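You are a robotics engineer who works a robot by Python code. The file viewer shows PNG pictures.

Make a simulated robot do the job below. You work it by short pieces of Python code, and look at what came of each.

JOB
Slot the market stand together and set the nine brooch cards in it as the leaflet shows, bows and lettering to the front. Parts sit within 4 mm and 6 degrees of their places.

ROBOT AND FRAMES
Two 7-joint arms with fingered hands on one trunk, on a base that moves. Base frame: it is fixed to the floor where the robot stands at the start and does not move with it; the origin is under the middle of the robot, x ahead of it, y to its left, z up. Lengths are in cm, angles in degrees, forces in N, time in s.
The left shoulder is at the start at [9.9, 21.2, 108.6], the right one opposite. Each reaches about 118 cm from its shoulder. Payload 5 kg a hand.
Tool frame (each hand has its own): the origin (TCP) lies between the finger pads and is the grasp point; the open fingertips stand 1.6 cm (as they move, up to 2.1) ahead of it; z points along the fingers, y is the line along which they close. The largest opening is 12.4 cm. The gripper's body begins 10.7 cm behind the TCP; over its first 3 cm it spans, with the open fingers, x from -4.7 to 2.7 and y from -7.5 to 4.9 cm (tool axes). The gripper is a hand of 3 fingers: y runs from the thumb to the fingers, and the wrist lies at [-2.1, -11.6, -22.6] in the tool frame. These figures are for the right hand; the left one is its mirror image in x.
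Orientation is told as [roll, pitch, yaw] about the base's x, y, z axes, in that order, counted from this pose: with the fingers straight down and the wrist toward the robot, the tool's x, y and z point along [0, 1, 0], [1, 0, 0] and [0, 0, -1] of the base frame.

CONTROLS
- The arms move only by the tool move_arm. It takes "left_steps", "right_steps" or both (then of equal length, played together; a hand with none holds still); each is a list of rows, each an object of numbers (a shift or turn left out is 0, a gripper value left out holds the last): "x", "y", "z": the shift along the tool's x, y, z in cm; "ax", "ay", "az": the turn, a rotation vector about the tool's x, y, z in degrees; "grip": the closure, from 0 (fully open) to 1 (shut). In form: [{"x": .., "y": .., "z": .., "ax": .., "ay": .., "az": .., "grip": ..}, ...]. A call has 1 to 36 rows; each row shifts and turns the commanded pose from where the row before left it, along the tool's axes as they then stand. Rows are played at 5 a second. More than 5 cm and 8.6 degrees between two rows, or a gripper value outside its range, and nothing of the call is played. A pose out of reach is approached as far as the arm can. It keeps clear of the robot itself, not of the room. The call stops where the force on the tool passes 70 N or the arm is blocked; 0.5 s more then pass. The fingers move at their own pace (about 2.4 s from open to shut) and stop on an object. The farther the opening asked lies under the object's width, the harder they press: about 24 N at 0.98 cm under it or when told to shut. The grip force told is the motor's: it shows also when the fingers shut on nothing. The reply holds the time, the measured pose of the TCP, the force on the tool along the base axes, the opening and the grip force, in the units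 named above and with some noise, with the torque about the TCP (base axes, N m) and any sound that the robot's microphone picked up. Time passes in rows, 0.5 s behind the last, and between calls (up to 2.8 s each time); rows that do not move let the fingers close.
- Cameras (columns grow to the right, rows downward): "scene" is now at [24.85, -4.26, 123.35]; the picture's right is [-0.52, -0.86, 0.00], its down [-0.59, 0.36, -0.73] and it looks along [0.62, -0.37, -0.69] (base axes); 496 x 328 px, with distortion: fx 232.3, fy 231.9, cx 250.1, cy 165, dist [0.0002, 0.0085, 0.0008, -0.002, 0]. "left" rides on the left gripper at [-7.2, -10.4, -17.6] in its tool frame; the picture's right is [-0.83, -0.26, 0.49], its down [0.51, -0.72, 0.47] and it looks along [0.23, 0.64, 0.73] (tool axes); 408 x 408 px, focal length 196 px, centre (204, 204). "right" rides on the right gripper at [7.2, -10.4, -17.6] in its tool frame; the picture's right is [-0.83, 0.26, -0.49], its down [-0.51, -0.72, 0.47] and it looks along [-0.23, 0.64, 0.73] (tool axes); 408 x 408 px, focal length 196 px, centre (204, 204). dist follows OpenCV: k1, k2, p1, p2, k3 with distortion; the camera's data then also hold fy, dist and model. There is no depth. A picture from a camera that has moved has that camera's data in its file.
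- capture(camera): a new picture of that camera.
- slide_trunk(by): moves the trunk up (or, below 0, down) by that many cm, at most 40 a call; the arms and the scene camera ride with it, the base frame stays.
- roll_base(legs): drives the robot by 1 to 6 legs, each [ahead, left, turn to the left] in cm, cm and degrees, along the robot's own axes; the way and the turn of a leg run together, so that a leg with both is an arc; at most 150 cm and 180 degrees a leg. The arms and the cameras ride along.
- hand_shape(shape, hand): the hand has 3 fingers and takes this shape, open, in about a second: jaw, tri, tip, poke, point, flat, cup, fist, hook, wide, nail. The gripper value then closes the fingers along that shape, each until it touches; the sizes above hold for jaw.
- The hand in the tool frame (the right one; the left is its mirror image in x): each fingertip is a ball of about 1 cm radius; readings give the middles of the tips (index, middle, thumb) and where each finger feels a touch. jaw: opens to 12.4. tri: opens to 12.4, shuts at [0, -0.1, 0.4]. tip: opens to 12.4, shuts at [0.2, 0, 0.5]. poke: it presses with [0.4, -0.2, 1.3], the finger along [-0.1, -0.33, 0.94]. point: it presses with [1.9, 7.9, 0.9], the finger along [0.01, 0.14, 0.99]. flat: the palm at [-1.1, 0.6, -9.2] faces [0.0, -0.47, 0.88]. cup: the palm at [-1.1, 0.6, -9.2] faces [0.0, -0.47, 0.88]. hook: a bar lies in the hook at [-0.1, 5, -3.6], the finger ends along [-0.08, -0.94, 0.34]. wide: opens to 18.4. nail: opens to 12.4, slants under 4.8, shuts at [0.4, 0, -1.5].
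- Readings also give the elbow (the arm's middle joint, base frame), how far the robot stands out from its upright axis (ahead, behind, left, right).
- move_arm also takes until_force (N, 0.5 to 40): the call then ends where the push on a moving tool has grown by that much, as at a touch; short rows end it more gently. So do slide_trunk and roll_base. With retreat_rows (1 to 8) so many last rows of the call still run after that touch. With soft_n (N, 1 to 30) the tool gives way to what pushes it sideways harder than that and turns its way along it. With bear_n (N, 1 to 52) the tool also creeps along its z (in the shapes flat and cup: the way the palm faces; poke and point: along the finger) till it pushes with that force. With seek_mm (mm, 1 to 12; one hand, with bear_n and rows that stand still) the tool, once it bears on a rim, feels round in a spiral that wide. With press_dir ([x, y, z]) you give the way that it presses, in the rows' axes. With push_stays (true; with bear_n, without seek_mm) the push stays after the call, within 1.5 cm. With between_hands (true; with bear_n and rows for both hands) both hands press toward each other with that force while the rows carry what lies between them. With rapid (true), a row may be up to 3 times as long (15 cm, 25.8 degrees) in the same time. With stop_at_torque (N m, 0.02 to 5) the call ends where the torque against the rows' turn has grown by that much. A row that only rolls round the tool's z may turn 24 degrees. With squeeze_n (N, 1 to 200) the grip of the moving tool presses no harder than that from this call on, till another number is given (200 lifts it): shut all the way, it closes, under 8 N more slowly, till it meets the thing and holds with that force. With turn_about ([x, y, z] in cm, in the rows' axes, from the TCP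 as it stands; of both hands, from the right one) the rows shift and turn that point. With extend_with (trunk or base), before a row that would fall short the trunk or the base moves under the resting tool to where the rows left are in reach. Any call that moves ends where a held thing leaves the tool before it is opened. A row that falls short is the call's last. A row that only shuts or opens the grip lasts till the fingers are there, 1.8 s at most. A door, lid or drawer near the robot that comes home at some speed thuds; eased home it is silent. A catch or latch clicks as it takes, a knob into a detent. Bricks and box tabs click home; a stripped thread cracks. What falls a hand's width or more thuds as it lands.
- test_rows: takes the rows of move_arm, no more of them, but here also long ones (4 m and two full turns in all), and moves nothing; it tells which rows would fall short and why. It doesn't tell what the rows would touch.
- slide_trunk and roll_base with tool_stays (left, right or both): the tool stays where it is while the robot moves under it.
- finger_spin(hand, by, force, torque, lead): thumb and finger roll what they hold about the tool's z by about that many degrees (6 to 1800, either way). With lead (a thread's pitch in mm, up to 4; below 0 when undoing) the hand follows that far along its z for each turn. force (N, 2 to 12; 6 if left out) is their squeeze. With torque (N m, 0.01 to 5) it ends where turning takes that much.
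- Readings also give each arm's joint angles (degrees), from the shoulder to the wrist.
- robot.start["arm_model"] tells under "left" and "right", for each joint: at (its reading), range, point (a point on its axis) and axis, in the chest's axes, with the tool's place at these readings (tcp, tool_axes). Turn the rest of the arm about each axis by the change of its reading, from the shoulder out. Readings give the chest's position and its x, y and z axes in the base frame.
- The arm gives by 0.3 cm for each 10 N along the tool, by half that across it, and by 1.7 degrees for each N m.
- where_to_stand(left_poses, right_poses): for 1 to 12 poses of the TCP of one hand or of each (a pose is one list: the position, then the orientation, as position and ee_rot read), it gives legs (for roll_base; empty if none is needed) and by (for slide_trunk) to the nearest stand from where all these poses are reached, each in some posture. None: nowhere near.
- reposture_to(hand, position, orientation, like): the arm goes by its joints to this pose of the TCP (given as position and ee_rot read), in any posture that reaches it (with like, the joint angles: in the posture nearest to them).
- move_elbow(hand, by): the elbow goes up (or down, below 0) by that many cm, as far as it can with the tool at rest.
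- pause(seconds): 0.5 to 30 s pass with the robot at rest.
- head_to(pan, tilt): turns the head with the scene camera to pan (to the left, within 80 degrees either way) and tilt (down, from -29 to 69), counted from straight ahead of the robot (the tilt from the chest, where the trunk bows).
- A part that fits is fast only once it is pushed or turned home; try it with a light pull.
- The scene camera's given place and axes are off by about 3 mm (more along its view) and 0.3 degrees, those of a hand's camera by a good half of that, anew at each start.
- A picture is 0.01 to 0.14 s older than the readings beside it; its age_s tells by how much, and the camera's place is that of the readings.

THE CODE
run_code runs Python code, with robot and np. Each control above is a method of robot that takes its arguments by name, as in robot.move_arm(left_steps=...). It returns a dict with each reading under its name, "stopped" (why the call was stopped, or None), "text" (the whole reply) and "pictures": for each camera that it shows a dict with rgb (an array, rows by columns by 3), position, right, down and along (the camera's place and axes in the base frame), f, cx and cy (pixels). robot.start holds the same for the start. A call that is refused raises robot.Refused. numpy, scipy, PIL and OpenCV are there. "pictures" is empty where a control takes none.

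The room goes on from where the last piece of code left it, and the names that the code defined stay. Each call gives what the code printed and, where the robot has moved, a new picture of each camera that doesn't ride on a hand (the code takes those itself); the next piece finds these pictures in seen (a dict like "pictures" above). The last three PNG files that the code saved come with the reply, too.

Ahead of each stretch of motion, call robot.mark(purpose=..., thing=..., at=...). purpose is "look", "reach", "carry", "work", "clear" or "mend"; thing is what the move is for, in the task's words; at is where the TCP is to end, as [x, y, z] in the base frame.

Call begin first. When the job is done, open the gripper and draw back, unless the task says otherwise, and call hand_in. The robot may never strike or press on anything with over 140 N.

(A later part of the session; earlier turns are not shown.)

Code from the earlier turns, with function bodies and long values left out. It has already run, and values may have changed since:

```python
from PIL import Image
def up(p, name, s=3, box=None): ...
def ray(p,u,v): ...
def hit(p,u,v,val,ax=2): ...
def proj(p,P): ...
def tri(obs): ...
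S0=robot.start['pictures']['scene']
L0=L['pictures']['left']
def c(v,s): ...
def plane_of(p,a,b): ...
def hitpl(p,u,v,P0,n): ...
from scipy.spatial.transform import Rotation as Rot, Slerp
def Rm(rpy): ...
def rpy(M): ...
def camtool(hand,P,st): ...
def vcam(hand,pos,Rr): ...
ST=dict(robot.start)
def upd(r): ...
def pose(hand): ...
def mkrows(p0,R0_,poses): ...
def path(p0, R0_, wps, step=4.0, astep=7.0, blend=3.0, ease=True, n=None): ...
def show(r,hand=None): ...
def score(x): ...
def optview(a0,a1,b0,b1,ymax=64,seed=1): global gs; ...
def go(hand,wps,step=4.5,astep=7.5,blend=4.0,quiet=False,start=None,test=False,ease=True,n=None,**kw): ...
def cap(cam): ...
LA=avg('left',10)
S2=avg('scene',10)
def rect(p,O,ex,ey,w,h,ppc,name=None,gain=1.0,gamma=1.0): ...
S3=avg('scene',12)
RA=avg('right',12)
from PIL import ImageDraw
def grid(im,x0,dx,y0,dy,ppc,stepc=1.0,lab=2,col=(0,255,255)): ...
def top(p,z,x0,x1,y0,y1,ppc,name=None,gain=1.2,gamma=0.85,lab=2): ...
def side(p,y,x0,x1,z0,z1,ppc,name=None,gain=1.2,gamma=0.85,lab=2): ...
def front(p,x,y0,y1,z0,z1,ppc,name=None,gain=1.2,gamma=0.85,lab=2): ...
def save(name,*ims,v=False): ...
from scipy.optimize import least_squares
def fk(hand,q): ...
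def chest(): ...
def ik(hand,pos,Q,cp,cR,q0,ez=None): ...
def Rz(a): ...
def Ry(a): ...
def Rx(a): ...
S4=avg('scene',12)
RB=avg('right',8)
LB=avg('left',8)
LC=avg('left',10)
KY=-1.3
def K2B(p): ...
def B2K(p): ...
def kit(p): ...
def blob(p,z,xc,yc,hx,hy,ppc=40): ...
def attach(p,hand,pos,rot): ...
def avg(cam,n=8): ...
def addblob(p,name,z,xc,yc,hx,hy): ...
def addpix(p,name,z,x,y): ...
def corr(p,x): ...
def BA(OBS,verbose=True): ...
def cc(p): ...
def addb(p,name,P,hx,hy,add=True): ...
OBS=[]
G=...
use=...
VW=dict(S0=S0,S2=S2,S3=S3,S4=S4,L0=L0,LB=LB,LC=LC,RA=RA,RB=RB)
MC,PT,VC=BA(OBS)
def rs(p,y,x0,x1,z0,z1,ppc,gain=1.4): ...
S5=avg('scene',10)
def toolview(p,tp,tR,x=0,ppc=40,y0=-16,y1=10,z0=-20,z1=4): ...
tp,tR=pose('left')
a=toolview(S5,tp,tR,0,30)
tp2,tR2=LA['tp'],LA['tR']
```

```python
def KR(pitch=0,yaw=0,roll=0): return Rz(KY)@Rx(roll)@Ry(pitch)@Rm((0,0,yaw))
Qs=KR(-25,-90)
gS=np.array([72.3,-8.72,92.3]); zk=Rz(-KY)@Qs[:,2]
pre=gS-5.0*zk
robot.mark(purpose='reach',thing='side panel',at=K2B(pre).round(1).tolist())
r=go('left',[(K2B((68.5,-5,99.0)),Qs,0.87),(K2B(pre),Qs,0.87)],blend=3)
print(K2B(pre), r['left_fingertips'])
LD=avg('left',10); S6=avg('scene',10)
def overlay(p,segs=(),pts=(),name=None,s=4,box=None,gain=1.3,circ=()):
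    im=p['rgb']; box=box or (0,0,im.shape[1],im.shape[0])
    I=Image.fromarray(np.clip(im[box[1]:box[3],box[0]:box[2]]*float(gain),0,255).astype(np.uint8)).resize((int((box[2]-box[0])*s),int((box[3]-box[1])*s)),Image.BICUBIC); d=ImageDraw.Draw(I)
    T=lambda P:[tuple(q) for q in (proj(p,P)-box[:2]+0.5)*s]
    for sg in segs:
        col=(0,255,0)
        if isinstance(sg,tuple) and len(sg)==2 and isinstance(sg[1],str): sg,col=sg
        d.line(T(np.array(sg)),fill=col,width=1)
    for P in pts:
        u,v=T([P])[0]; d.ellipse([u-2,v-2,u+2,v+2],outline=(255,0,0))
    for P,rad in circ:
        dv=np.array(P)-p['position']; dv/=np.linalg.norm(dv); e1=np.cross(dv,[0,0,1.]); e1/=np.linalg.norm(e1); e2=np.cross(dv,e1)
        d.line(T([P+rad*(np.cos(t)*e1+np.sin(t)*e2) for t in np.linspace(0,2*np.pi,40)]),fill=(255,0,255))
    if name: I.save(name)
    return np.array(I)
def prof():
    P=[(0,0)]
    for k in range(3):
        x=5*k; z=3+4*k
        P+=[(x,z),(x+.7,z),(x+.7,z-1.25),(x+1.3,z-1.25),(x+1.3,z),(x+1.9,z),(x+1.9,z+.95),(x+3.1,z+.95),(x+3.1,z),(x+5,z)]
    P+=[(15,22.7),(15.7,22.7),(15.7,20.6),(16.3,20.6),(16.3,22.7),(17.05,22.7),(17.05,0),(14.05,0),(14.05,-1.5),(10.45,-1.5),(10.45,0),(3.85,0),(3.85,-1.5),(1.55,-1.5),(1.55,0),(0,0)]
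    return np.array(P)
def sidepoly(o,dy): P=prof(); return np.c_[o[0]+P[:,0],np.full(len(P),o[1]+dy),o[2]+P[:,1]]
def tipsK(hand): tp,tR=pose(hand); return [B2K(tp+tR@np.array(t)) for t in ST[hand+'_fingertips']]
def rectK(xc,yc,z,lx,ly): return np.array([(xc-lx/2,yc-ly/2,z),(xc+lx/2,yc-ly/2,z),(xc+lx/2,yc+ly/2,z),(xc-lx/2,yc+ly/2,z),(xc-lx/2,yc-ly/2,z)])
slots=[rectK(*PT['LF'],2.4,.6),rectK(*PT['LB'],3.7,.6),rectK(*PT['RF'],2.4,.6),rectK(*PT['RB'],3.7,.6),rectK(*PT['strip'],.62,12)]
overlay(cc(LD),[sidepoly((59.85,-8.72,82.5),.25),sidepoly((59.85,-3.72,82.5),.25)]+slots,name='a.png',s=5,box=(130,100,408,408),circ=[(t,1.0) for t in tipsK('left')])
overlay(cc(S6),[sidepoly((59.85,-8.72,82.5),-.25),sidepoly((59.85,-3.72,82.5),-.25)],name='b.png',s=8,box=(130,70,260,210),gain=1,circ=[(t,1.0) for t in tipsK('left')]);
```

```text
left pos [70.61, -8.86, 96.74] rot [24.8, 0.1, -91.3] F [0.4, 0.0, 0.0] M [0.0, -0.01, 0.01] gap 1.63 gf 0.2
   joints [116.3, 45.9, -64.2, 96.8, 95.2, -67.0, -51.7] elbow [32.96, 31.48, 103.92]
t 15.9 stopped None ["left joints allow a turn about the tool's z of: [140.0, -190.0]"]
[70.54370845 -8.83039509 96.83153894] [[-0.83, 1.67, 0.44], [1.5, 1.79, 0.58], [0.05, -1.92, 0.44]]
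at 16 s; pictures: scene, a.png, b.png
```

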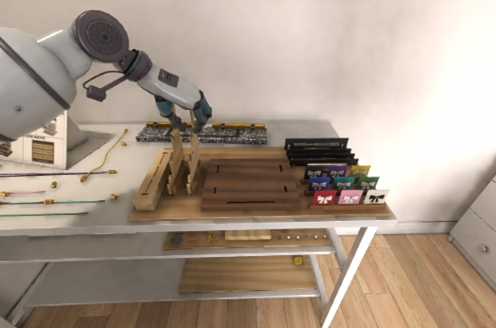

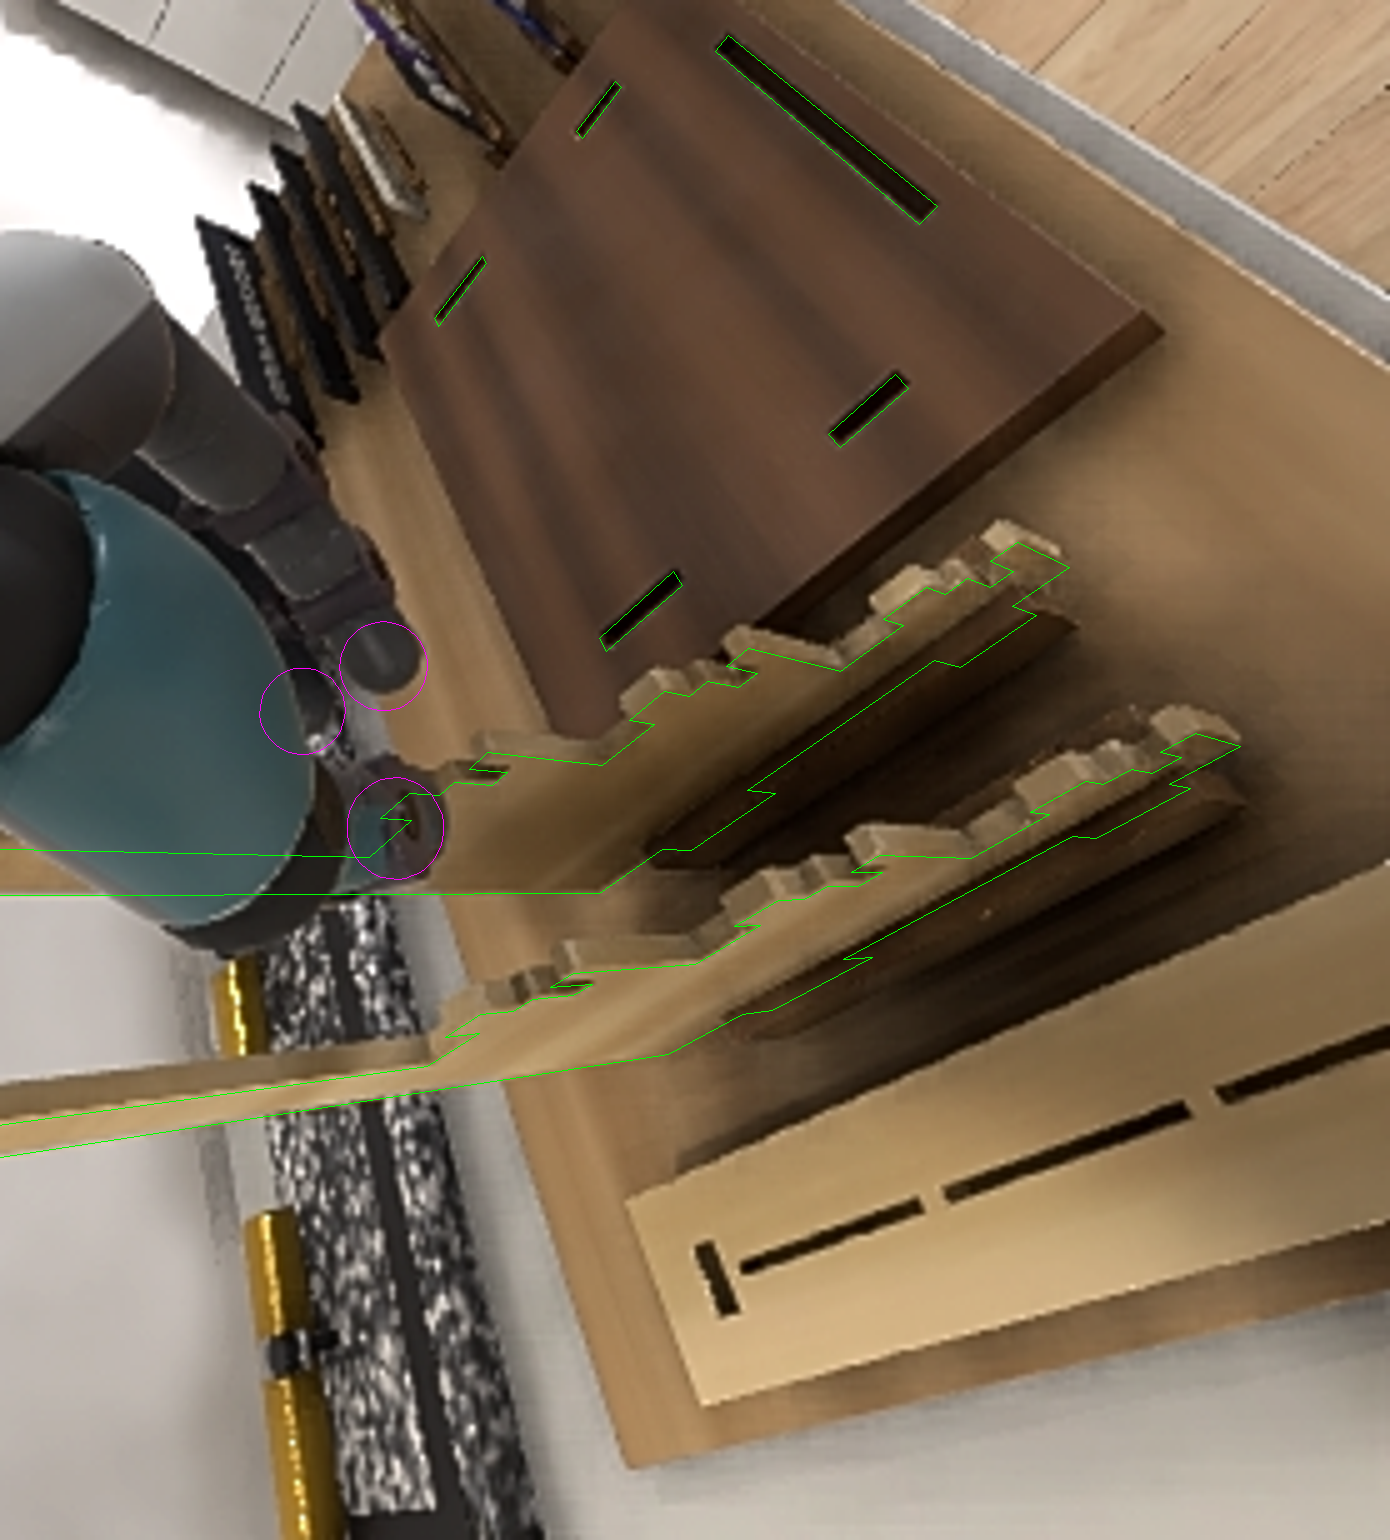

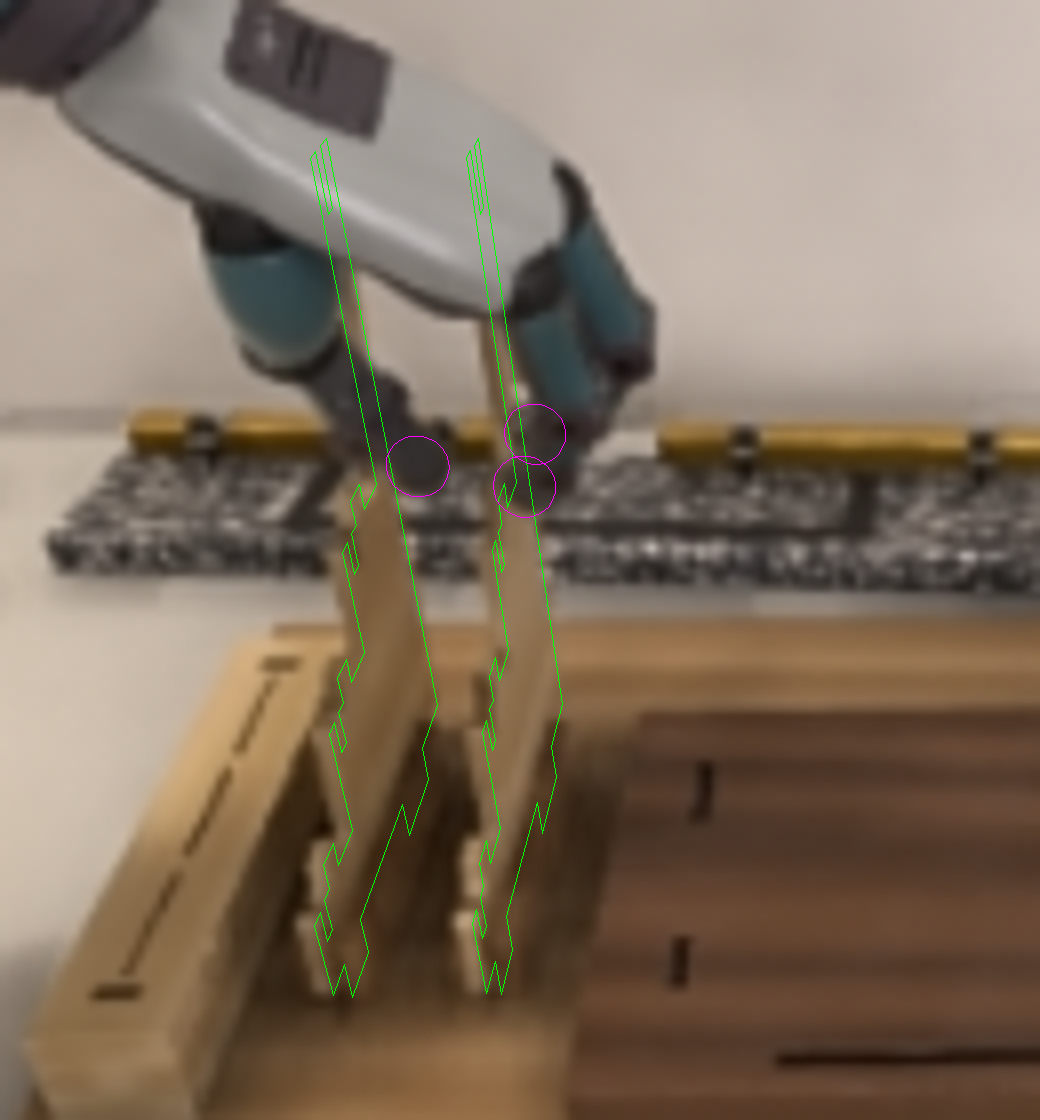

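```python
for nm in ('LF','LB','RF','RB','strip','M2'):
    print(nm,addb(LD,nm,PT[nm],*G[nm][1:]).round(2))
MC,PT,VC=BA(OBS)
gS=np.array([72.3,-8.78,92.3])
robot.mark(purpose='reach',thing='side panel',at=K2B(gS).round(1).tolist())
r=go('left',[(K2B(gS),Qs,0.87)],step=1.2,until_force=4)
if not r['stopped']:
    r=upd(robot.move_arm(left_steps=[{'grip':1.0},{}])); show(r,'left'); print(r['left_fingertips'])
LE=avg('left',8)
overlay(cc(LE),[sidepoly((59.85,-8.72,82.5),.25),sidepoly((59.85,-3.72,82.5),.25)]+slots,name='a.png',s=5,box=(130,100,408,408),circ=[(t,1.0) for t in tipsK('left')]);
```

```text
LF [ 60.74 -15.3    2.44   0.6 ]
LB [ 70.23 -15.28   3.68   0.6 ]
RF [ 60.7  -34.32   2.36   0.59]
RB [ 70.27 -34.3    3.46   0.54]
strip [ 56.05 -24.78   0.63  12.02]
M2 [76.64  1.7   0.63  1.47]
rms px 0.09 worst [('RF', 'scene', [-0.2, -0.2]), ('LF', 'right', [0.1, -0.2]), ('strip', 'right', [0.0, 0.2]), ('RB', 'scene', [-0.2, -0.1])]
[[-0.05 -0.02 -0.17  0.1   0.17 -0.11]
 [ 0.1  -0.02  0.13  0.05  0.21  0.06]
 [ 0.02  0.02 -0.17  0.05 -0.06  0.02]]
LB [ 70.27 -15.2   82.81]
LF [ 60.77 -15.2   82.75]
M1 [57.8   1.78 84.53]
M2 [76.73  1.76 84.6 ]
RB [ 70.26 -34.15  82.78]
RF [ 60.68 -34.19  82.74]
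strip [ 56.08 -24.65  82.8 ]
left pos [72.65, -8.99, 92.44] rot [25.2, -0.1, -91.3] F [0.3, 0.4, -0.2] M [0.01, -0.02, 0.0] gap 1.63 gf 0.0
   joints [112.8, 44.8, -64.5, 94.4, 93.3, -64.2, -54.8] elbow [33.12, 30.87, 101.59]
t 18.3 stopped None ["left joints allow a turn about the tool's z of: [140.0, -140.0]"]
left pos [72.65, -8.99, 92.39] rot [25.2, 0.0, -91.3] F [0.3, -0.7, 0.3] M [-0.02, -0.02, -0.02] gap 0.29 gf 23.5
   joints [112.8, 44.8, -64.5, 94.4, 93.3, -64.2, -54.9] elbow [33.12, 30.87, 101.59]
t 19.7 stopped None ['left_touch: [[-0.7, 0.24, 0.43], [1.58, 0.38, 0.37], [-0.02, -0.32, 0.29]]', "left joints allow a turn about the tool's z of: [140.0, -140.0]"]
[[-0.76, 0.89, 0.32], [1.61, 1.13, 0.42], [0.0, -1.05, 0.3]]
at 20 s; pictures: scene, a.png
```

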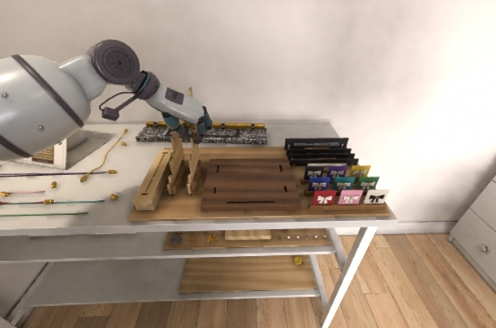

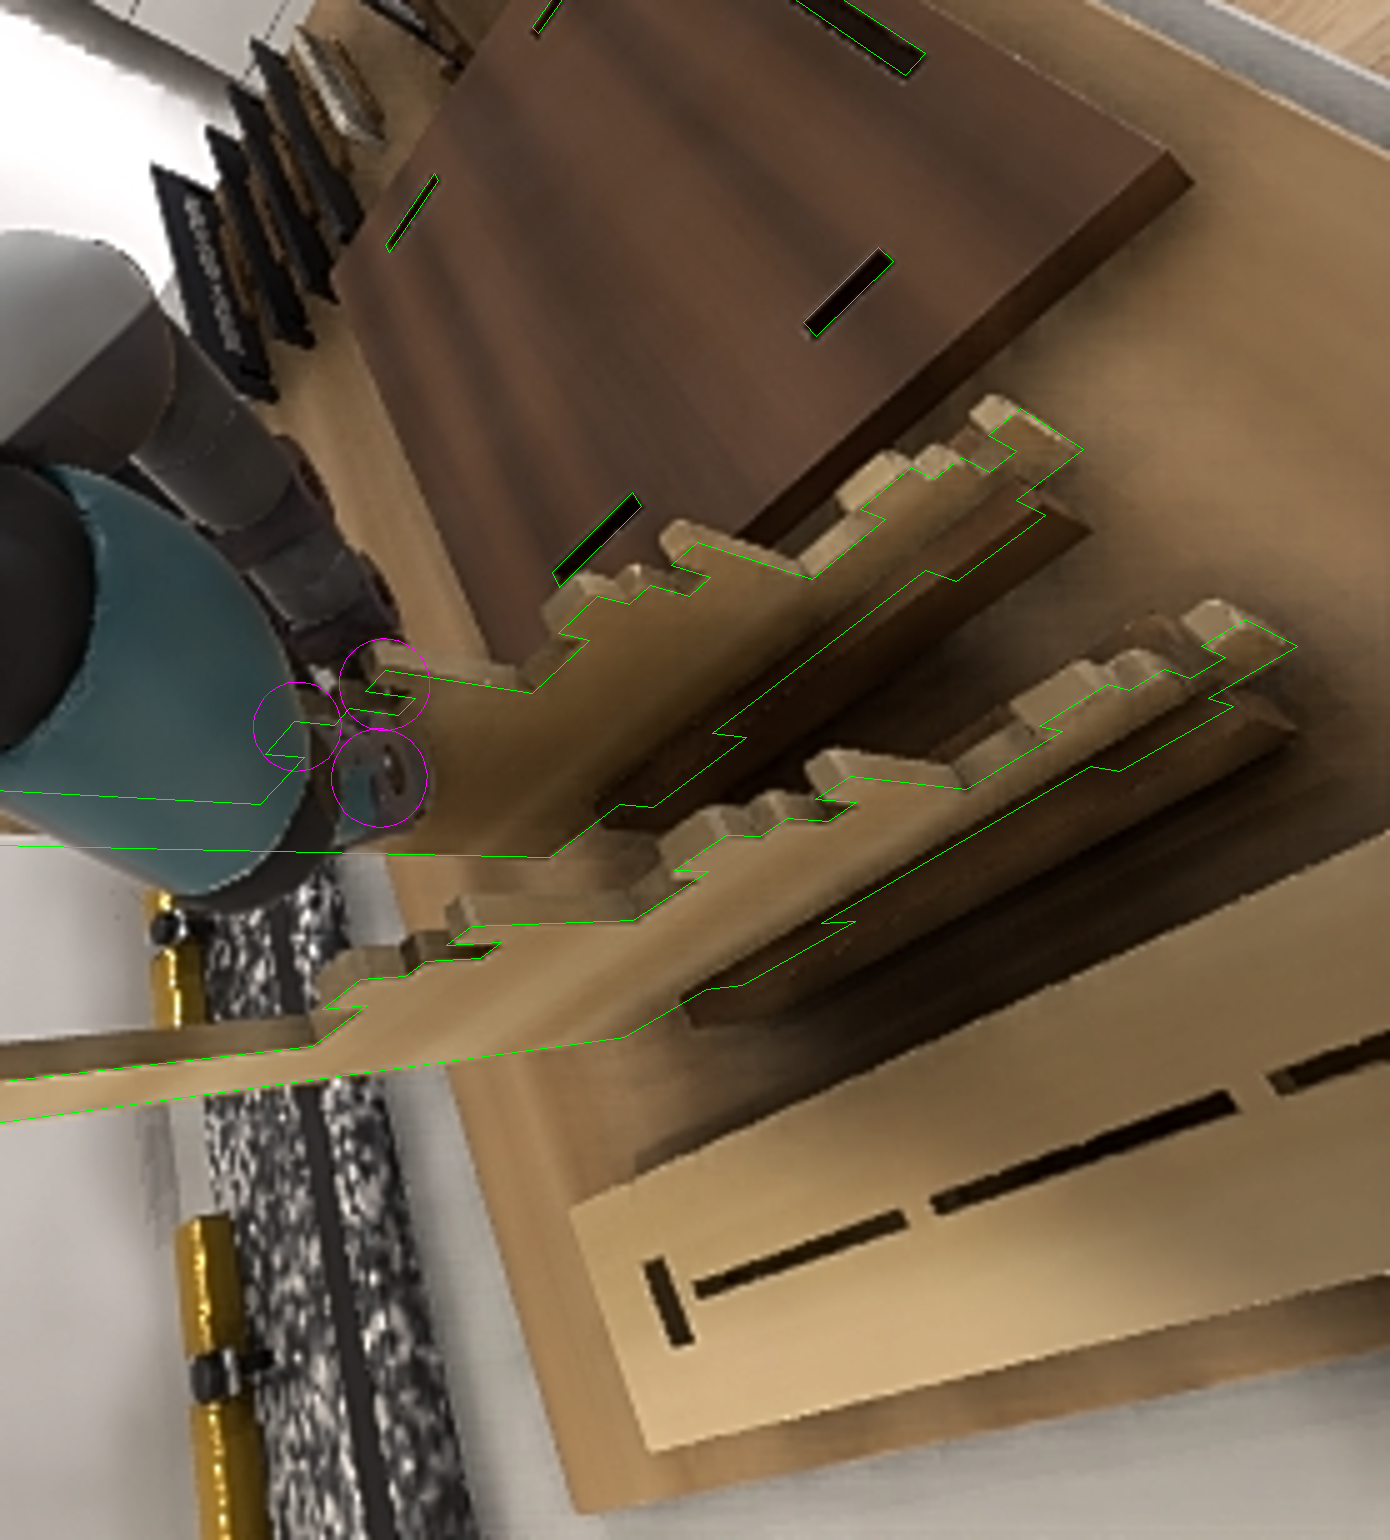

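```python
CMD={}
def mv(hand,wps,step=4.5,astep=7.5,blend=2.0,quiet=False,test=False,ease=True,n=None,tail=0,**kw):
    # waypoints in the kit frame; tracks the commanded pose
    p0,Q0=CMD.get(hand) or pose(hand)
    w=[(K2B(a[0]),)+tuple(a[1:]) for a in wps]
    ps=path(p0,Q0,w,step=step,astep=astep,blend=blend,ease=ease,n=n); rows=mkrows(p0,Q0,ps)+[{} for _ in range(tail)]
    if test:
        t=robot.test_rows(**{hand+'_steps':rows})['text']; print(len(rows),t[:400]); return t
    assert len(rows)<=36,len(rows)
    r=upd(robot.move_arm(**{hand+'_steps':rows},**kw))
    pm,Qm=pose(hand)
    if r['stopped'] or 'bear_n' in kw or 'soft_n' in kw or np.linalg.norm(pm-ps[-1][0])>0.5: CMD[hand]=(pm,Qm)
    else: CMD[hand]=(ps[-1][0],ps[-1][1])
    if not quiet: brief(r,hand)
    return r
def brief(r,hand):
    pm,Qm=pose(hand); known=('time_s','left_','right_','trunk travel','robot x','stands out','chest','head pan','left joints allow','right joints allow')
    extra=[l for l in r['text'].split('\n') if not l.startswith(known) or l.startswith(hand+'_touch')]
    print(hand,'K',B2K(pm).round(2),'rot',r[hand+'_ee_rot'],'F',r[hand+'_wrist_force'],'M',r[hand+'_moment'],'gap',r[hand+'_finger_gap'],'gf',r[hand+'_grasp_force'],'t',r['time_s'],'stop',r['stopped'],extra)
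def cmdK(hand): p,Q=CMD.get(hand) or pose(hand); return B2K(p),Q
def mark(purpose,thing,pk): robot.mark(purpose=purpose,thing=thing,at=K2B(pk).round(1).tolist())
CMD['left']=pose('left'); g0,Qg=cmdK('left'); print(g0)
sideO=np.array([59.85,-8.72,82.5]); off=g0-sideO
tgtO=np.array([58.02,-34.17,82.77]); hov=tgtO+off+[0,0,2.3]
mark('carry','side panel',tgtO+off)
r=mv('left',[(g0+[0,0,3.6],Qg),(hov+[0,3,1.2],Qg),(hov,Qg)],step=3.0,blend=1.2)
LF_=avg('left',8); S7=avg('scene',10)
now=B2K(pose('left')[0]); o=now-off
overlay(cc(LF_),[sidepoly(o,.25)]+slots,name='a.png',s=6,box=(170,130,408,340));
overlay(cc(S7),[sidepoly(o,.25)]+slots,name='b.png',s=9,box=(220,70,330,210),gain=1);
```

```text
[72.29627911 -8.83177769 92.39      ]
left K [ 70.41 -34.31  94.61] rot [25.2, 0.0, -91.3] F [0.9, 0.6, -0.2] M [0.03, 0.02, 0.01] gap 0.27 gf 24.5 t 22.4 stop None ['left_touch: [[-0.89, 0.24, 0.41], [1.52, 0.33, 0.45], [-0.02, -0.29, 0.33]]']
at 22 s; pictures: scene, a.png, b.png
```

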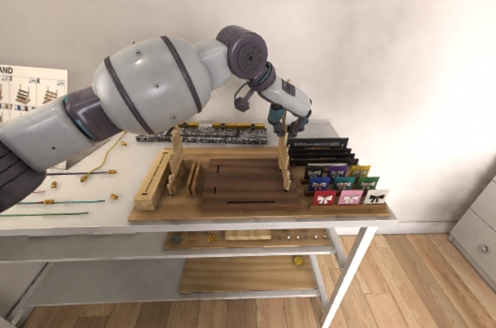

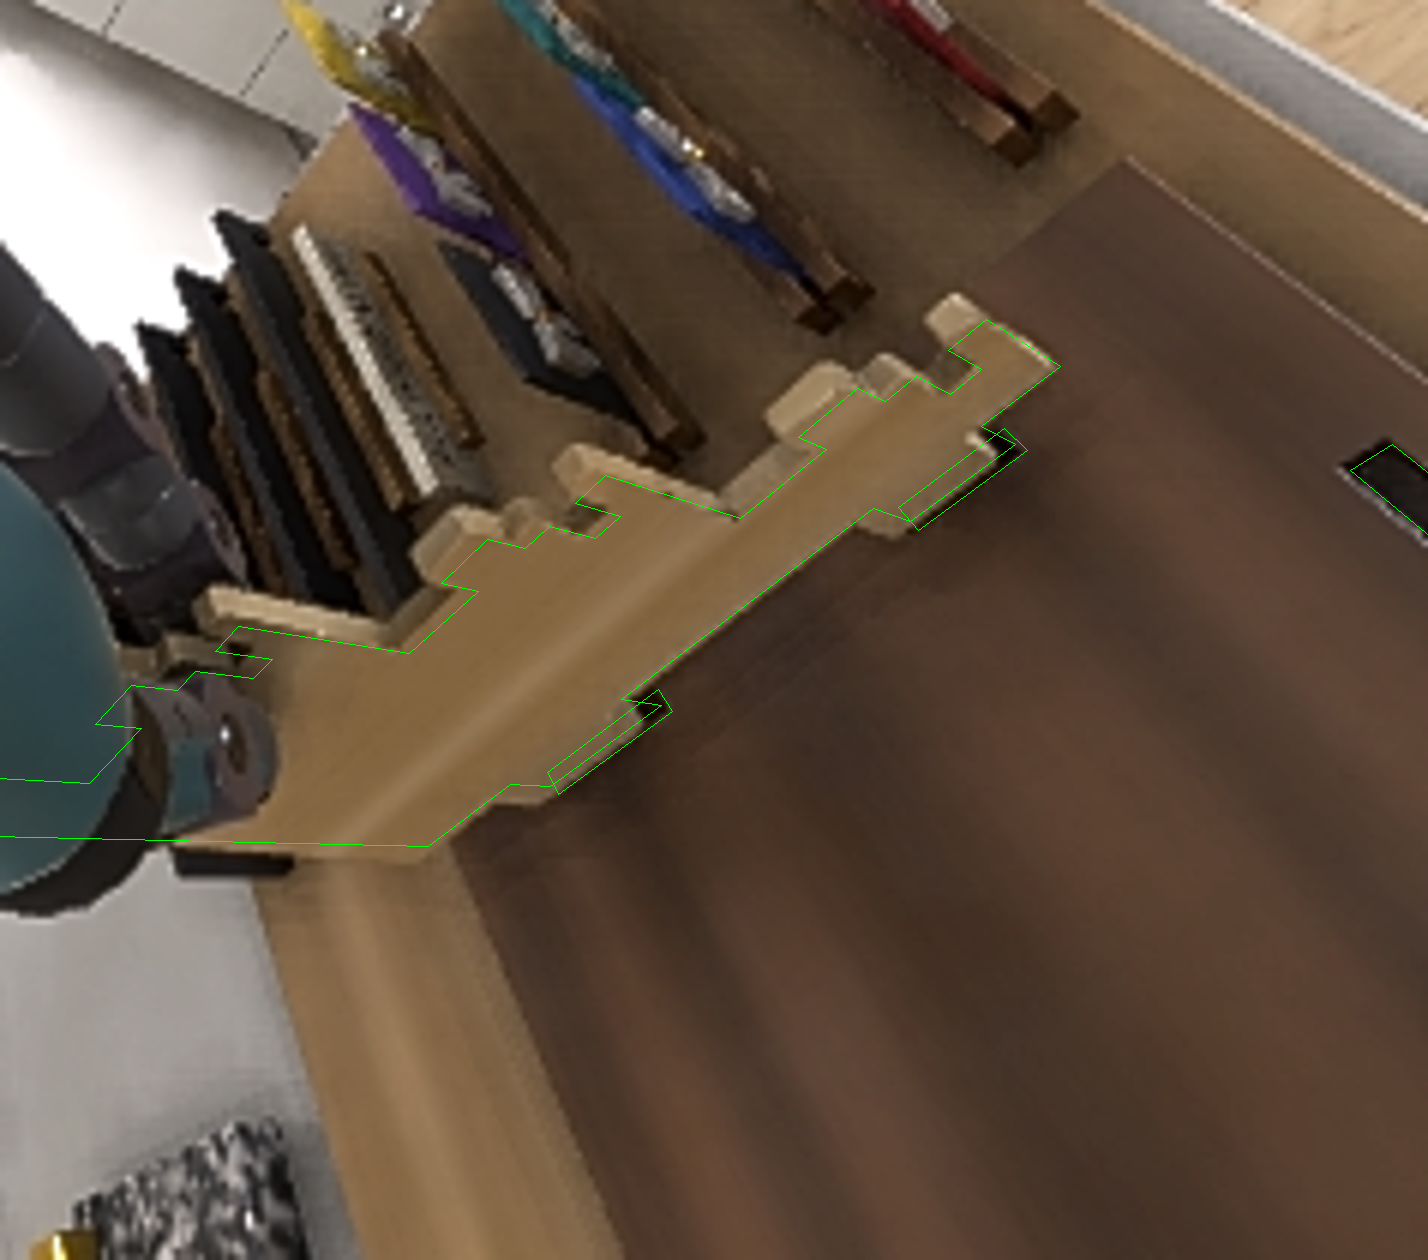

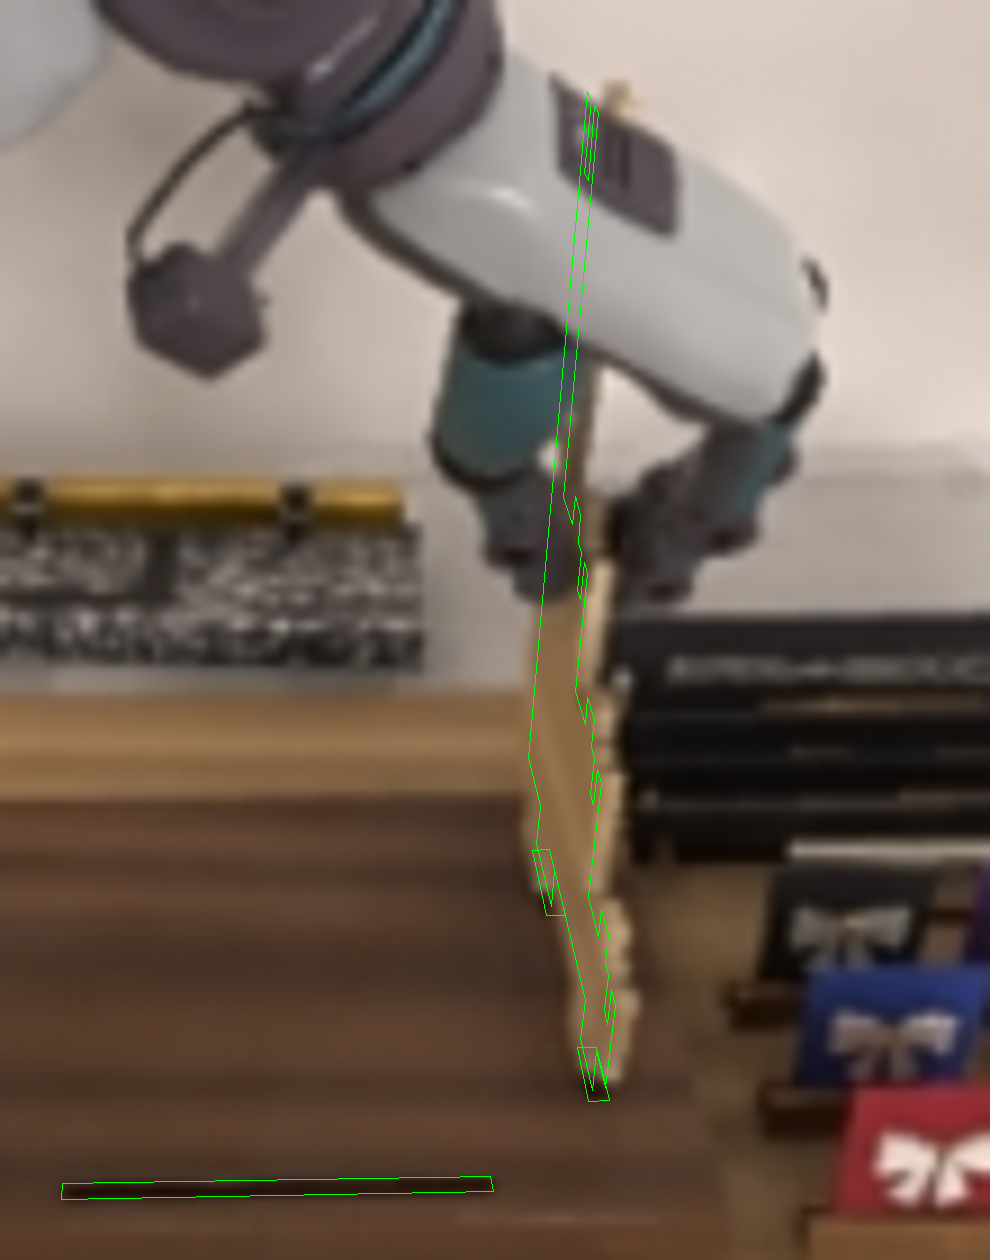

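```python
from scipy.ndimage import map_coordinates, gaussian_filter1d
def samp(p,uv):
    if '_f' not in p: p['_f']=p['rgb'].astype(float)
    return np.stack([map_coordinates(p['_f'][...,k],[uv[...,1],uv[...,0]],order=1,mode='nearest') for k in range(3)],-1)
def findedge(p,uv,nrm,rng,mode='edge',tl=1.0):
    ts=np.arange(-rng-1.5,rng+1.51,0.125); tg=np.array([-nrm[1],nrm[0]])
    prof_=np.mean([samp(p,uv+ts[:,None]*nrm+k*tg) for k in (-tl,0,tl)],0)
    if mode=='dark': g=gaussian_filter1d(prof_.mean(1),6,order=2)*64
    else:
        d=gaussian_filter1d(prof_,4,axis=0,order=1)*8; g=np.linalg.norm(d,axis=1)/1.7
        if mode=='+': g=g*(d.mean(1)>0)
        if mode=='-': g=g*(d.mean(1)<0)
    m=np.abs(ts)<=rng; gi=np.where(m,g*np.exp(-0.5*(ts/(1.5*rng))**2),-1); i=np.argmax(gi)
    while 0<i<len(g)-1 and g[i+1]>g[i]: i+=1
    while 0<i<len(g)-1 and g[i-1]>g[i]: i-=1
    if abs(ts[i])>rng: return None,0
    den=g[i-1]-2*g[i]+g[i+1]; dt_=0.5*(g[i-1]-g[i+1])/den if den<0 else 0
    return ts[i]+dt_*0.125,g[i]
def fit(model,x0,sig,rngs=(3,2,1.2,1.0),spacing=2.5,gmin=4,verbose=True,xi=None,inset=1.5):
    x0=np.array(x0,float); sig=np.array(sig,float); x=x0.copy() if xi is None else np.array(xi,float)
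    for rng_ in rngs:
        M=[]
        for si,sg in enumerate(model(x)):
            p,A,B=sg[:3]; mode=sg[3] if len(sg)>3 else 'edge'
            a,b=proj(p,[A,B]); Ln=np.linalg.norm(b-a)
            if Ln<1.5: continue
            nrm=np.array([-(b-a)[1],(b-a)[0]])/Ln; k=max(1,int((Ln-2*inset)/spacing)+1)
            ss=[0.5] if k==1 else np.linspace(inset/Ln,1-inset/Ln,k)
            for s in ss:
                uv=proj(p,np.array(A)*(1-s)+np.array(B)*s)[0]; H,W=p['rgb'].shape[:2]
                if not(3<uv[0]<W-4 and 3<uv[1]<H-4): continue
                t,g=findedge(p,uv,nrm,rng_,mode,tl=1.0 if Ln>5 else 0.4)
                if t is not None and g>gmin: M.append((si,s,uv+t*nrm,nrm,min(1,g/15)))
        SI=np.array([m[0] for m in M]); SS=np.array([m[1] for m in M]); UV=np.array([m[2] for m in M]); NN=np.array([m[3] for m in M]); WW=np.array([m[4] for m in M])
        def res(x):
            sg=model(x); out=np.zeros(len(M))
            for si in np.unique(SI):
                k=SI==si; p,A,B=sg[si][:3]; P=np.array(A)*(1-SS[k,None])+np.array(B)*SS[k,None]; out[k]=((proj(p,P)-UV[k])*NN[k]).sum(1)
            return out
        def f(x):
            e=res(x)/0.4; return np.r_[np.sign(e)*np.sqrt(np.log1p(e*e)+1e-12)*WW,(x-x0)/sig]
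        s=least_squares(f,x,x_scale=sig,diff_step=None); x=s.x
    e=res(x); cov=np.linalg.inv(s.jac.T@s.jac)
    if verbose: print('n',len(M),'mad px',np.median(np.abs(e)).round(2),'x',x.round(2),'sd',np.sqrt(np.diag(cov)).round(2))
    fit.M=M; fit.e=e; fit.SI=SI
    return x
def XF(x,piv): 
    Rr=Rot.from_rotvec(np.radians(x[3:6])).as_matrix(); piv=np.array(piv,float)
    return lambda P:(np.array(P,float)-piv)@Rr.T+piv+x[:3]
def drawfit(model,x,p,name=None,**kw): return overlay(p,[np.array([s[1],s[2]]) for s in model(x) if s[0] is p]+list(kw.pop('extra',[])),name=name,**kw)
def side_model(pl,ps,o,piv):
    def m(x):
        T=XF(x,piv); a0,a1,b0,b1,dep,th=x[6:12]; h=th/2
        L=lambda u,s,w:T(o+np.array([u,s,w]))
        S=[]
        def seg(p,s,*q):
            for i in range(len(q)-1): S.append((p,L(q[i][0],s,q[i][1]),L(q[i+1][0],s,q[i+1][1])))
        seg(pl,h,(0,0),(a0,0)); seg(pl,h,(a0,-dep),(a1,-dep),(a1,0),(b0,0)); seg(pl,h,(b0,0),(b0,-dep),(b1,-dep),(b1,0),(17.05,0),(17.05,7)); seg(pl,h,(a0,0),(a0,-dep))
        for k in range(3):
            xx=5*k; z=3+4*k
            seg(pl,-h,(xx,z),(xx,z-3)); 
            if k>0: seg(pl,h,(xx,z),(xx,z-4))
            if k<2:
                for s in (h,-h): seg(pl,s,(xx+1.9,z+.95),(xx+3.1,z+.95)); seg(pl,s,(xx+3.3,z),(xx+4.6,z))
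                for u,w in ((xx,z),(xx+3.1,z+.95),(xx+.7,z)): S.append((pl,L(u,h,w),L(u,-h,w)))
        if ps is not None:
            sgn=1 if ps['position'][1]>o[1] else -1
            seg(ps,-sgn*h,(0,0),(0,3)); seg(ps,-sgn*h,(5,4.5),(5,7)); seg(ps,sgn*h,(17.05,0),(17.05,6))
        return S
    return m
pl,ps=cc(LF_),cc(S7)
mS=side_model(pl,ps,o,now)
xs=fit(mS,[0,0,0,1.5,0,0, 1.75,4.05,10.6,14.2,1.5,.5],[.1,.1,.05,3,1,2, .4,.4,.4,.4,.1,.05])
drawfit(mS,xs,pl,'a.png',s=7,box=(190,160,370,300)); drawfit(mS,xs,ps,'b.png',s=12,box=(260,120,310,200),gain=1);
print('strip in this view',blob(pl,82.8,56.1,-28,0.8,1.5).round(2))
```

```text
n 138 mad px 0.1 x [ 0.08 -0.29  0.13  2.53  0.48  0.42  1.73  4.25 10.69 14.51  1.48  0.59] sd [0.03 0.03 0.04 0.15 0.21 0.13 0.05 0.04 0.09 0.09 0.04 0.02]
code20:12: RuntimeWarning: divide by zero encountered in divide
  w=np.clip((bg-im)/(bg-lo)-0.35,0,0.3)/0.3
code20:12: RuntimeWarning: invalid value encountered in divide
  w=np.clip((bg-im)/(bg-lo)-0.35,0,0.3)/0.3
Traceback (most recent call last):
  File "code28", line 76, in <module>
    print('strip in this view',blob(pl,82.8,56.1,-28,0.8,1.5).round(2))
                               ~~~~^^^^^^^^^^^^^^^^^^^^^^^^^^
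  File "code20", line 13, in blob
    n,lab=cv2.connectedComponents((w>0).astype(np.uint8)); k=np.argmax([ (w*(lab==i)).sum() for i in range(1,n)])+1; w=w*(lab==k)
                                                             ~~~~~~~~~^^^^^^^^^^^^^^^^^^^^^^^^^^^^^^^^^^^^^^^^^^^
ValueError: attempt to get argmax of an empty sequence
at 22 s; pictures: a.png, b.png
```

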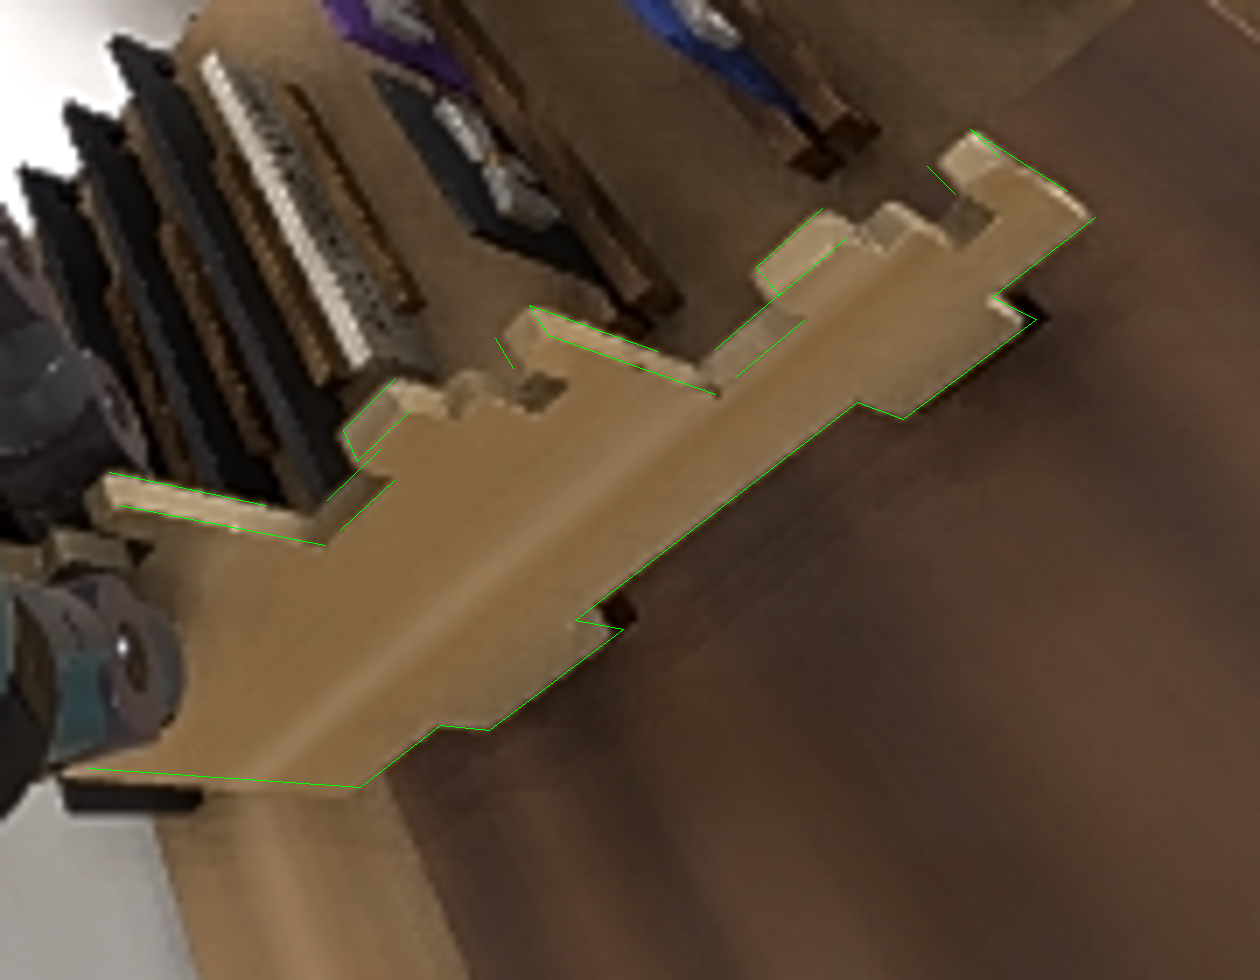

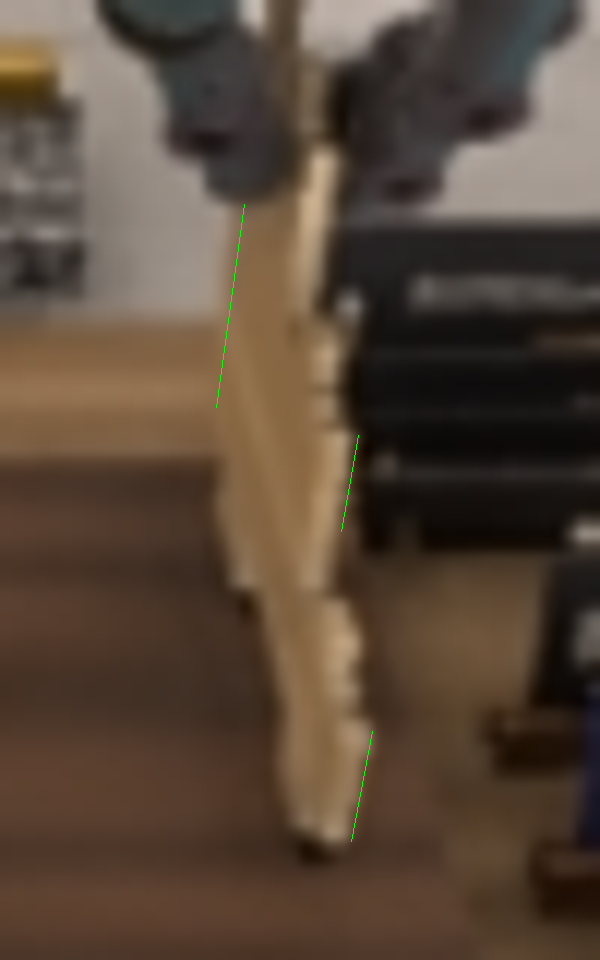

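```python
def loop(p,P,mode='edge'): return [(p,P[i],P[i+1],mode) for i in range(len(P)-1)]
BZ=82.77; BC=np.array([65.3,-24.68,BZ])
def base_model(p,which,dims=None):
    def m(x):
        T=XF(np.r_[x[0],x[1],x[2],0,0,x[3]],BC); d=dims if dims is not None else x[4:]
        x0,x1,y0,y1,sw,lf,lb,xf,xb,xs_=d; S=[]; z=BZ
        for w in which:
            if w in('LF','LB','RF','RB'): S+=loop(p,T(rectK(xf if w[1]=='F' else xb,BC[1]+(9.5 if w[0]=='L' else -9.5),z,lf if w[1]=='F' else lb,sw)))
            elif w=='strip': S+=loop(p,T(rectK(xs_,BC[1],z,sw+.02,12.05)))
            else:
                k,a,b=w
                if k=='front': S.append((p,T((x0,a,z)),T((x0,b,z))))
                if k=='back': S.append((p,T((x1,a,z)),T((x1,b,z))))
                if k=='right': S.append((p,T((a,y0,z)),T((b,y0,z))))
                if k=='left': S.append((p,T((a,y1,z)),T((b,y1,z))))
        return S
    return m
pD=cc(LD); mB=base_model(pD,['LF','LB','RF','RB','strip',('front',-13,-32),('back',-17,-36),('right',58,75),('left',55,62)])
xb=fit(mB,[0,0,0,0, 54.85,75.8,-37.18,-12.18,.6,2.4,3.7,60.7,70.26,56.08],[.001,.2,.001,.5,.3,.3,.3,.3,.1,.2,.2,.2,.2,.2],rngs=(2,1.2,1))
BD=xb[4:].copy()
mB2=base_model(pl,['strip',('front',-28,-37),('back',-20,-33),('right',55,58),'LB'],BD)
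xb2=fit(mB2,[0,0,0,0],[.3,.3,.02,.3],rngs=(2,1.2,1))
mB3=base_model(ps,['strip','LF','LB',('back',-13,-32),('left',55,75)],BD)
xb3=fit(mB3,[0,0,0,0],[.3,.3,.02,.3],rngs=(1.5,1))
drawfit(mB2,xb2,pl,'a.png',s=4,box=(100,100,408,408))
def side_model(pl,ps,o,piv,dyS=0):
    def m(x):
        T=XF(x,piv); a0,a1,b0,b1,dep,th=x[6:12]; h=th/2
        L=lambda u,s,w:T(o+np.array([u,s,w]))
        S=[]
        def seg(p,s,*q):
            sh=np.array([0,dyS,0]) if p is ps else 0
            for i in range(len(q)-1): S.append((p,L(q[i][0],s,q[i][1])+sh,L(q[i+1][0],s,q[i+1][1])+sh))
        seg(pl,h,(0,0),(a0,0)); seg(pl,h,(a0+.3,-dep),(a1-.3,-dep)); seg(pl,h,(a1,-1.1),(a1,0),(b0,0)); seg(pl,h,(b0+.3,-dep),(b1-.3,-dep)); seg(pl,h,(b1,-1.1),(b1,0),(17.05,0),(17.05,7))
        for k in range(3):
            xx=5*k; z=3+4*k
            seg(pl,-h,(xx,z),(xx,z-2.5)); 
            if k>0: seg(pl,h,(xx,z),(xx,z-4))
            if k<2:
                for s in (h,-h): seg(pl,s,(xx+3.3,z),(xx+4.6,z))
                S.append((pl,L(xx,h,z),L(xx,-h,z)))
        if ps is not None:
            sgn=1 if ps['position'][1]>o[1] else -1
            seg(ps,-sgn*h,(0,0),(0,3)); seg(ps,-sgn*h,(5,4.5),(5,7)); seg(ps,-sgn*h,(10,8.5),(10,11)); seg(ps,sgn*h,(17.05,0),(17.05,6)); seg(ps,sgn*h,(a0+.3,-dep),(a1,-dep)); seg(ps,sgn*h,(b0+.3,-dep),(b1,-dep)); seg(ps,sgn*h,(a1+1,0),(b0-2,0))
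        return S
    return m
for ps_ in (ps,None):
    mS=side_model(pl,ps_,o,now,dyS=xb3[1]-xb2[1])
    xs=fit(mS,[0,-.11,0,2,0,0, 1.75,4.2,10.7,14.45,1.5,.55],[.1,.08,.05,3,1,2, .4,.4,.4,.4,.1,.05],rngs=(2,1.2,1))
    T=XF(xs,now); print('tabs',T(o+[3.0,0,-1.5]).round(2),T(o+[12.6,0,-1.5]).round(2))
Tb=XF(np.r_[xb2[:3],0,0,xb2[3]],BC); print('slots',Tb((BD[7],BC[1]-9.5,BZ)).round(2),Tb((BD[8],BC[1]-9.5,BZ)).round(2))
rect(pl,T(o+[-1,.28,4]),T(o+[1,0,0])-T(o),T(o+[0,0,-1])-T(o),19,7,75,'b.png',1.4);
```

```text
n 214 mad px 0.07 x [-0.000e+00 -6.000e-02 -0.000e+00 -1.000e-02  5.489e+01  7.571e+01
 -3.718e+01 -1.217e+01  6.200e-01  2.430e+00  3.700e+00  6.076e+01
  7.023e+01  5.606e+01] sd [0.   0.01 0.   0.07 0.02 0.02 0.04 0.02 0.01 0.07 0.08 0.04 0.04 0.01]
n 97 mad px 0.19 x [ 0.15 -0.15  0.06 -0.5 ] sd [0.01 0.03 0.02 0.09]
n 86 mad px 0.1 x [ 0.05 -0.04 -0.   -0.04] sd [0.03 0.03 0.02 0.17]
n 124 mad px 0.11 x [ 1.000e-02 -1.800e-01  9.000e-02  1.750e+00 -2.900e-01  8.200e-01
  1.750e+00  4.250e+00  1.070e+01  1.448e+01  1.530e+00  6.200e-01] sd [0.03 0.03 0.04 0.23 0.24 0.13 0.4  0.06 0.4  0.1  0.04 0.02]
tabs [ 61.03 -34.17  83.27] [ 70.63 -34.03  83.32]
n 101 mad px 0.1 x [-0.05 -0.11  0.05  1.14 -1.81  1.51  1.75  4.1  10.7  14.29  1.58  0.64] sd [0.03 0.03 0.05 0.26 0.29 0.12 0.4  0.06 0.4  0.1  0.04 0.02]
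tabs [ 61.28 -34.32  82.98] [ 70.87 -34.07  83.28]
slots [ 60.82 -34.29  82.83] [ 70.3  -34.37  82.83]
at 22 s; pictures: a.png, b.png
```

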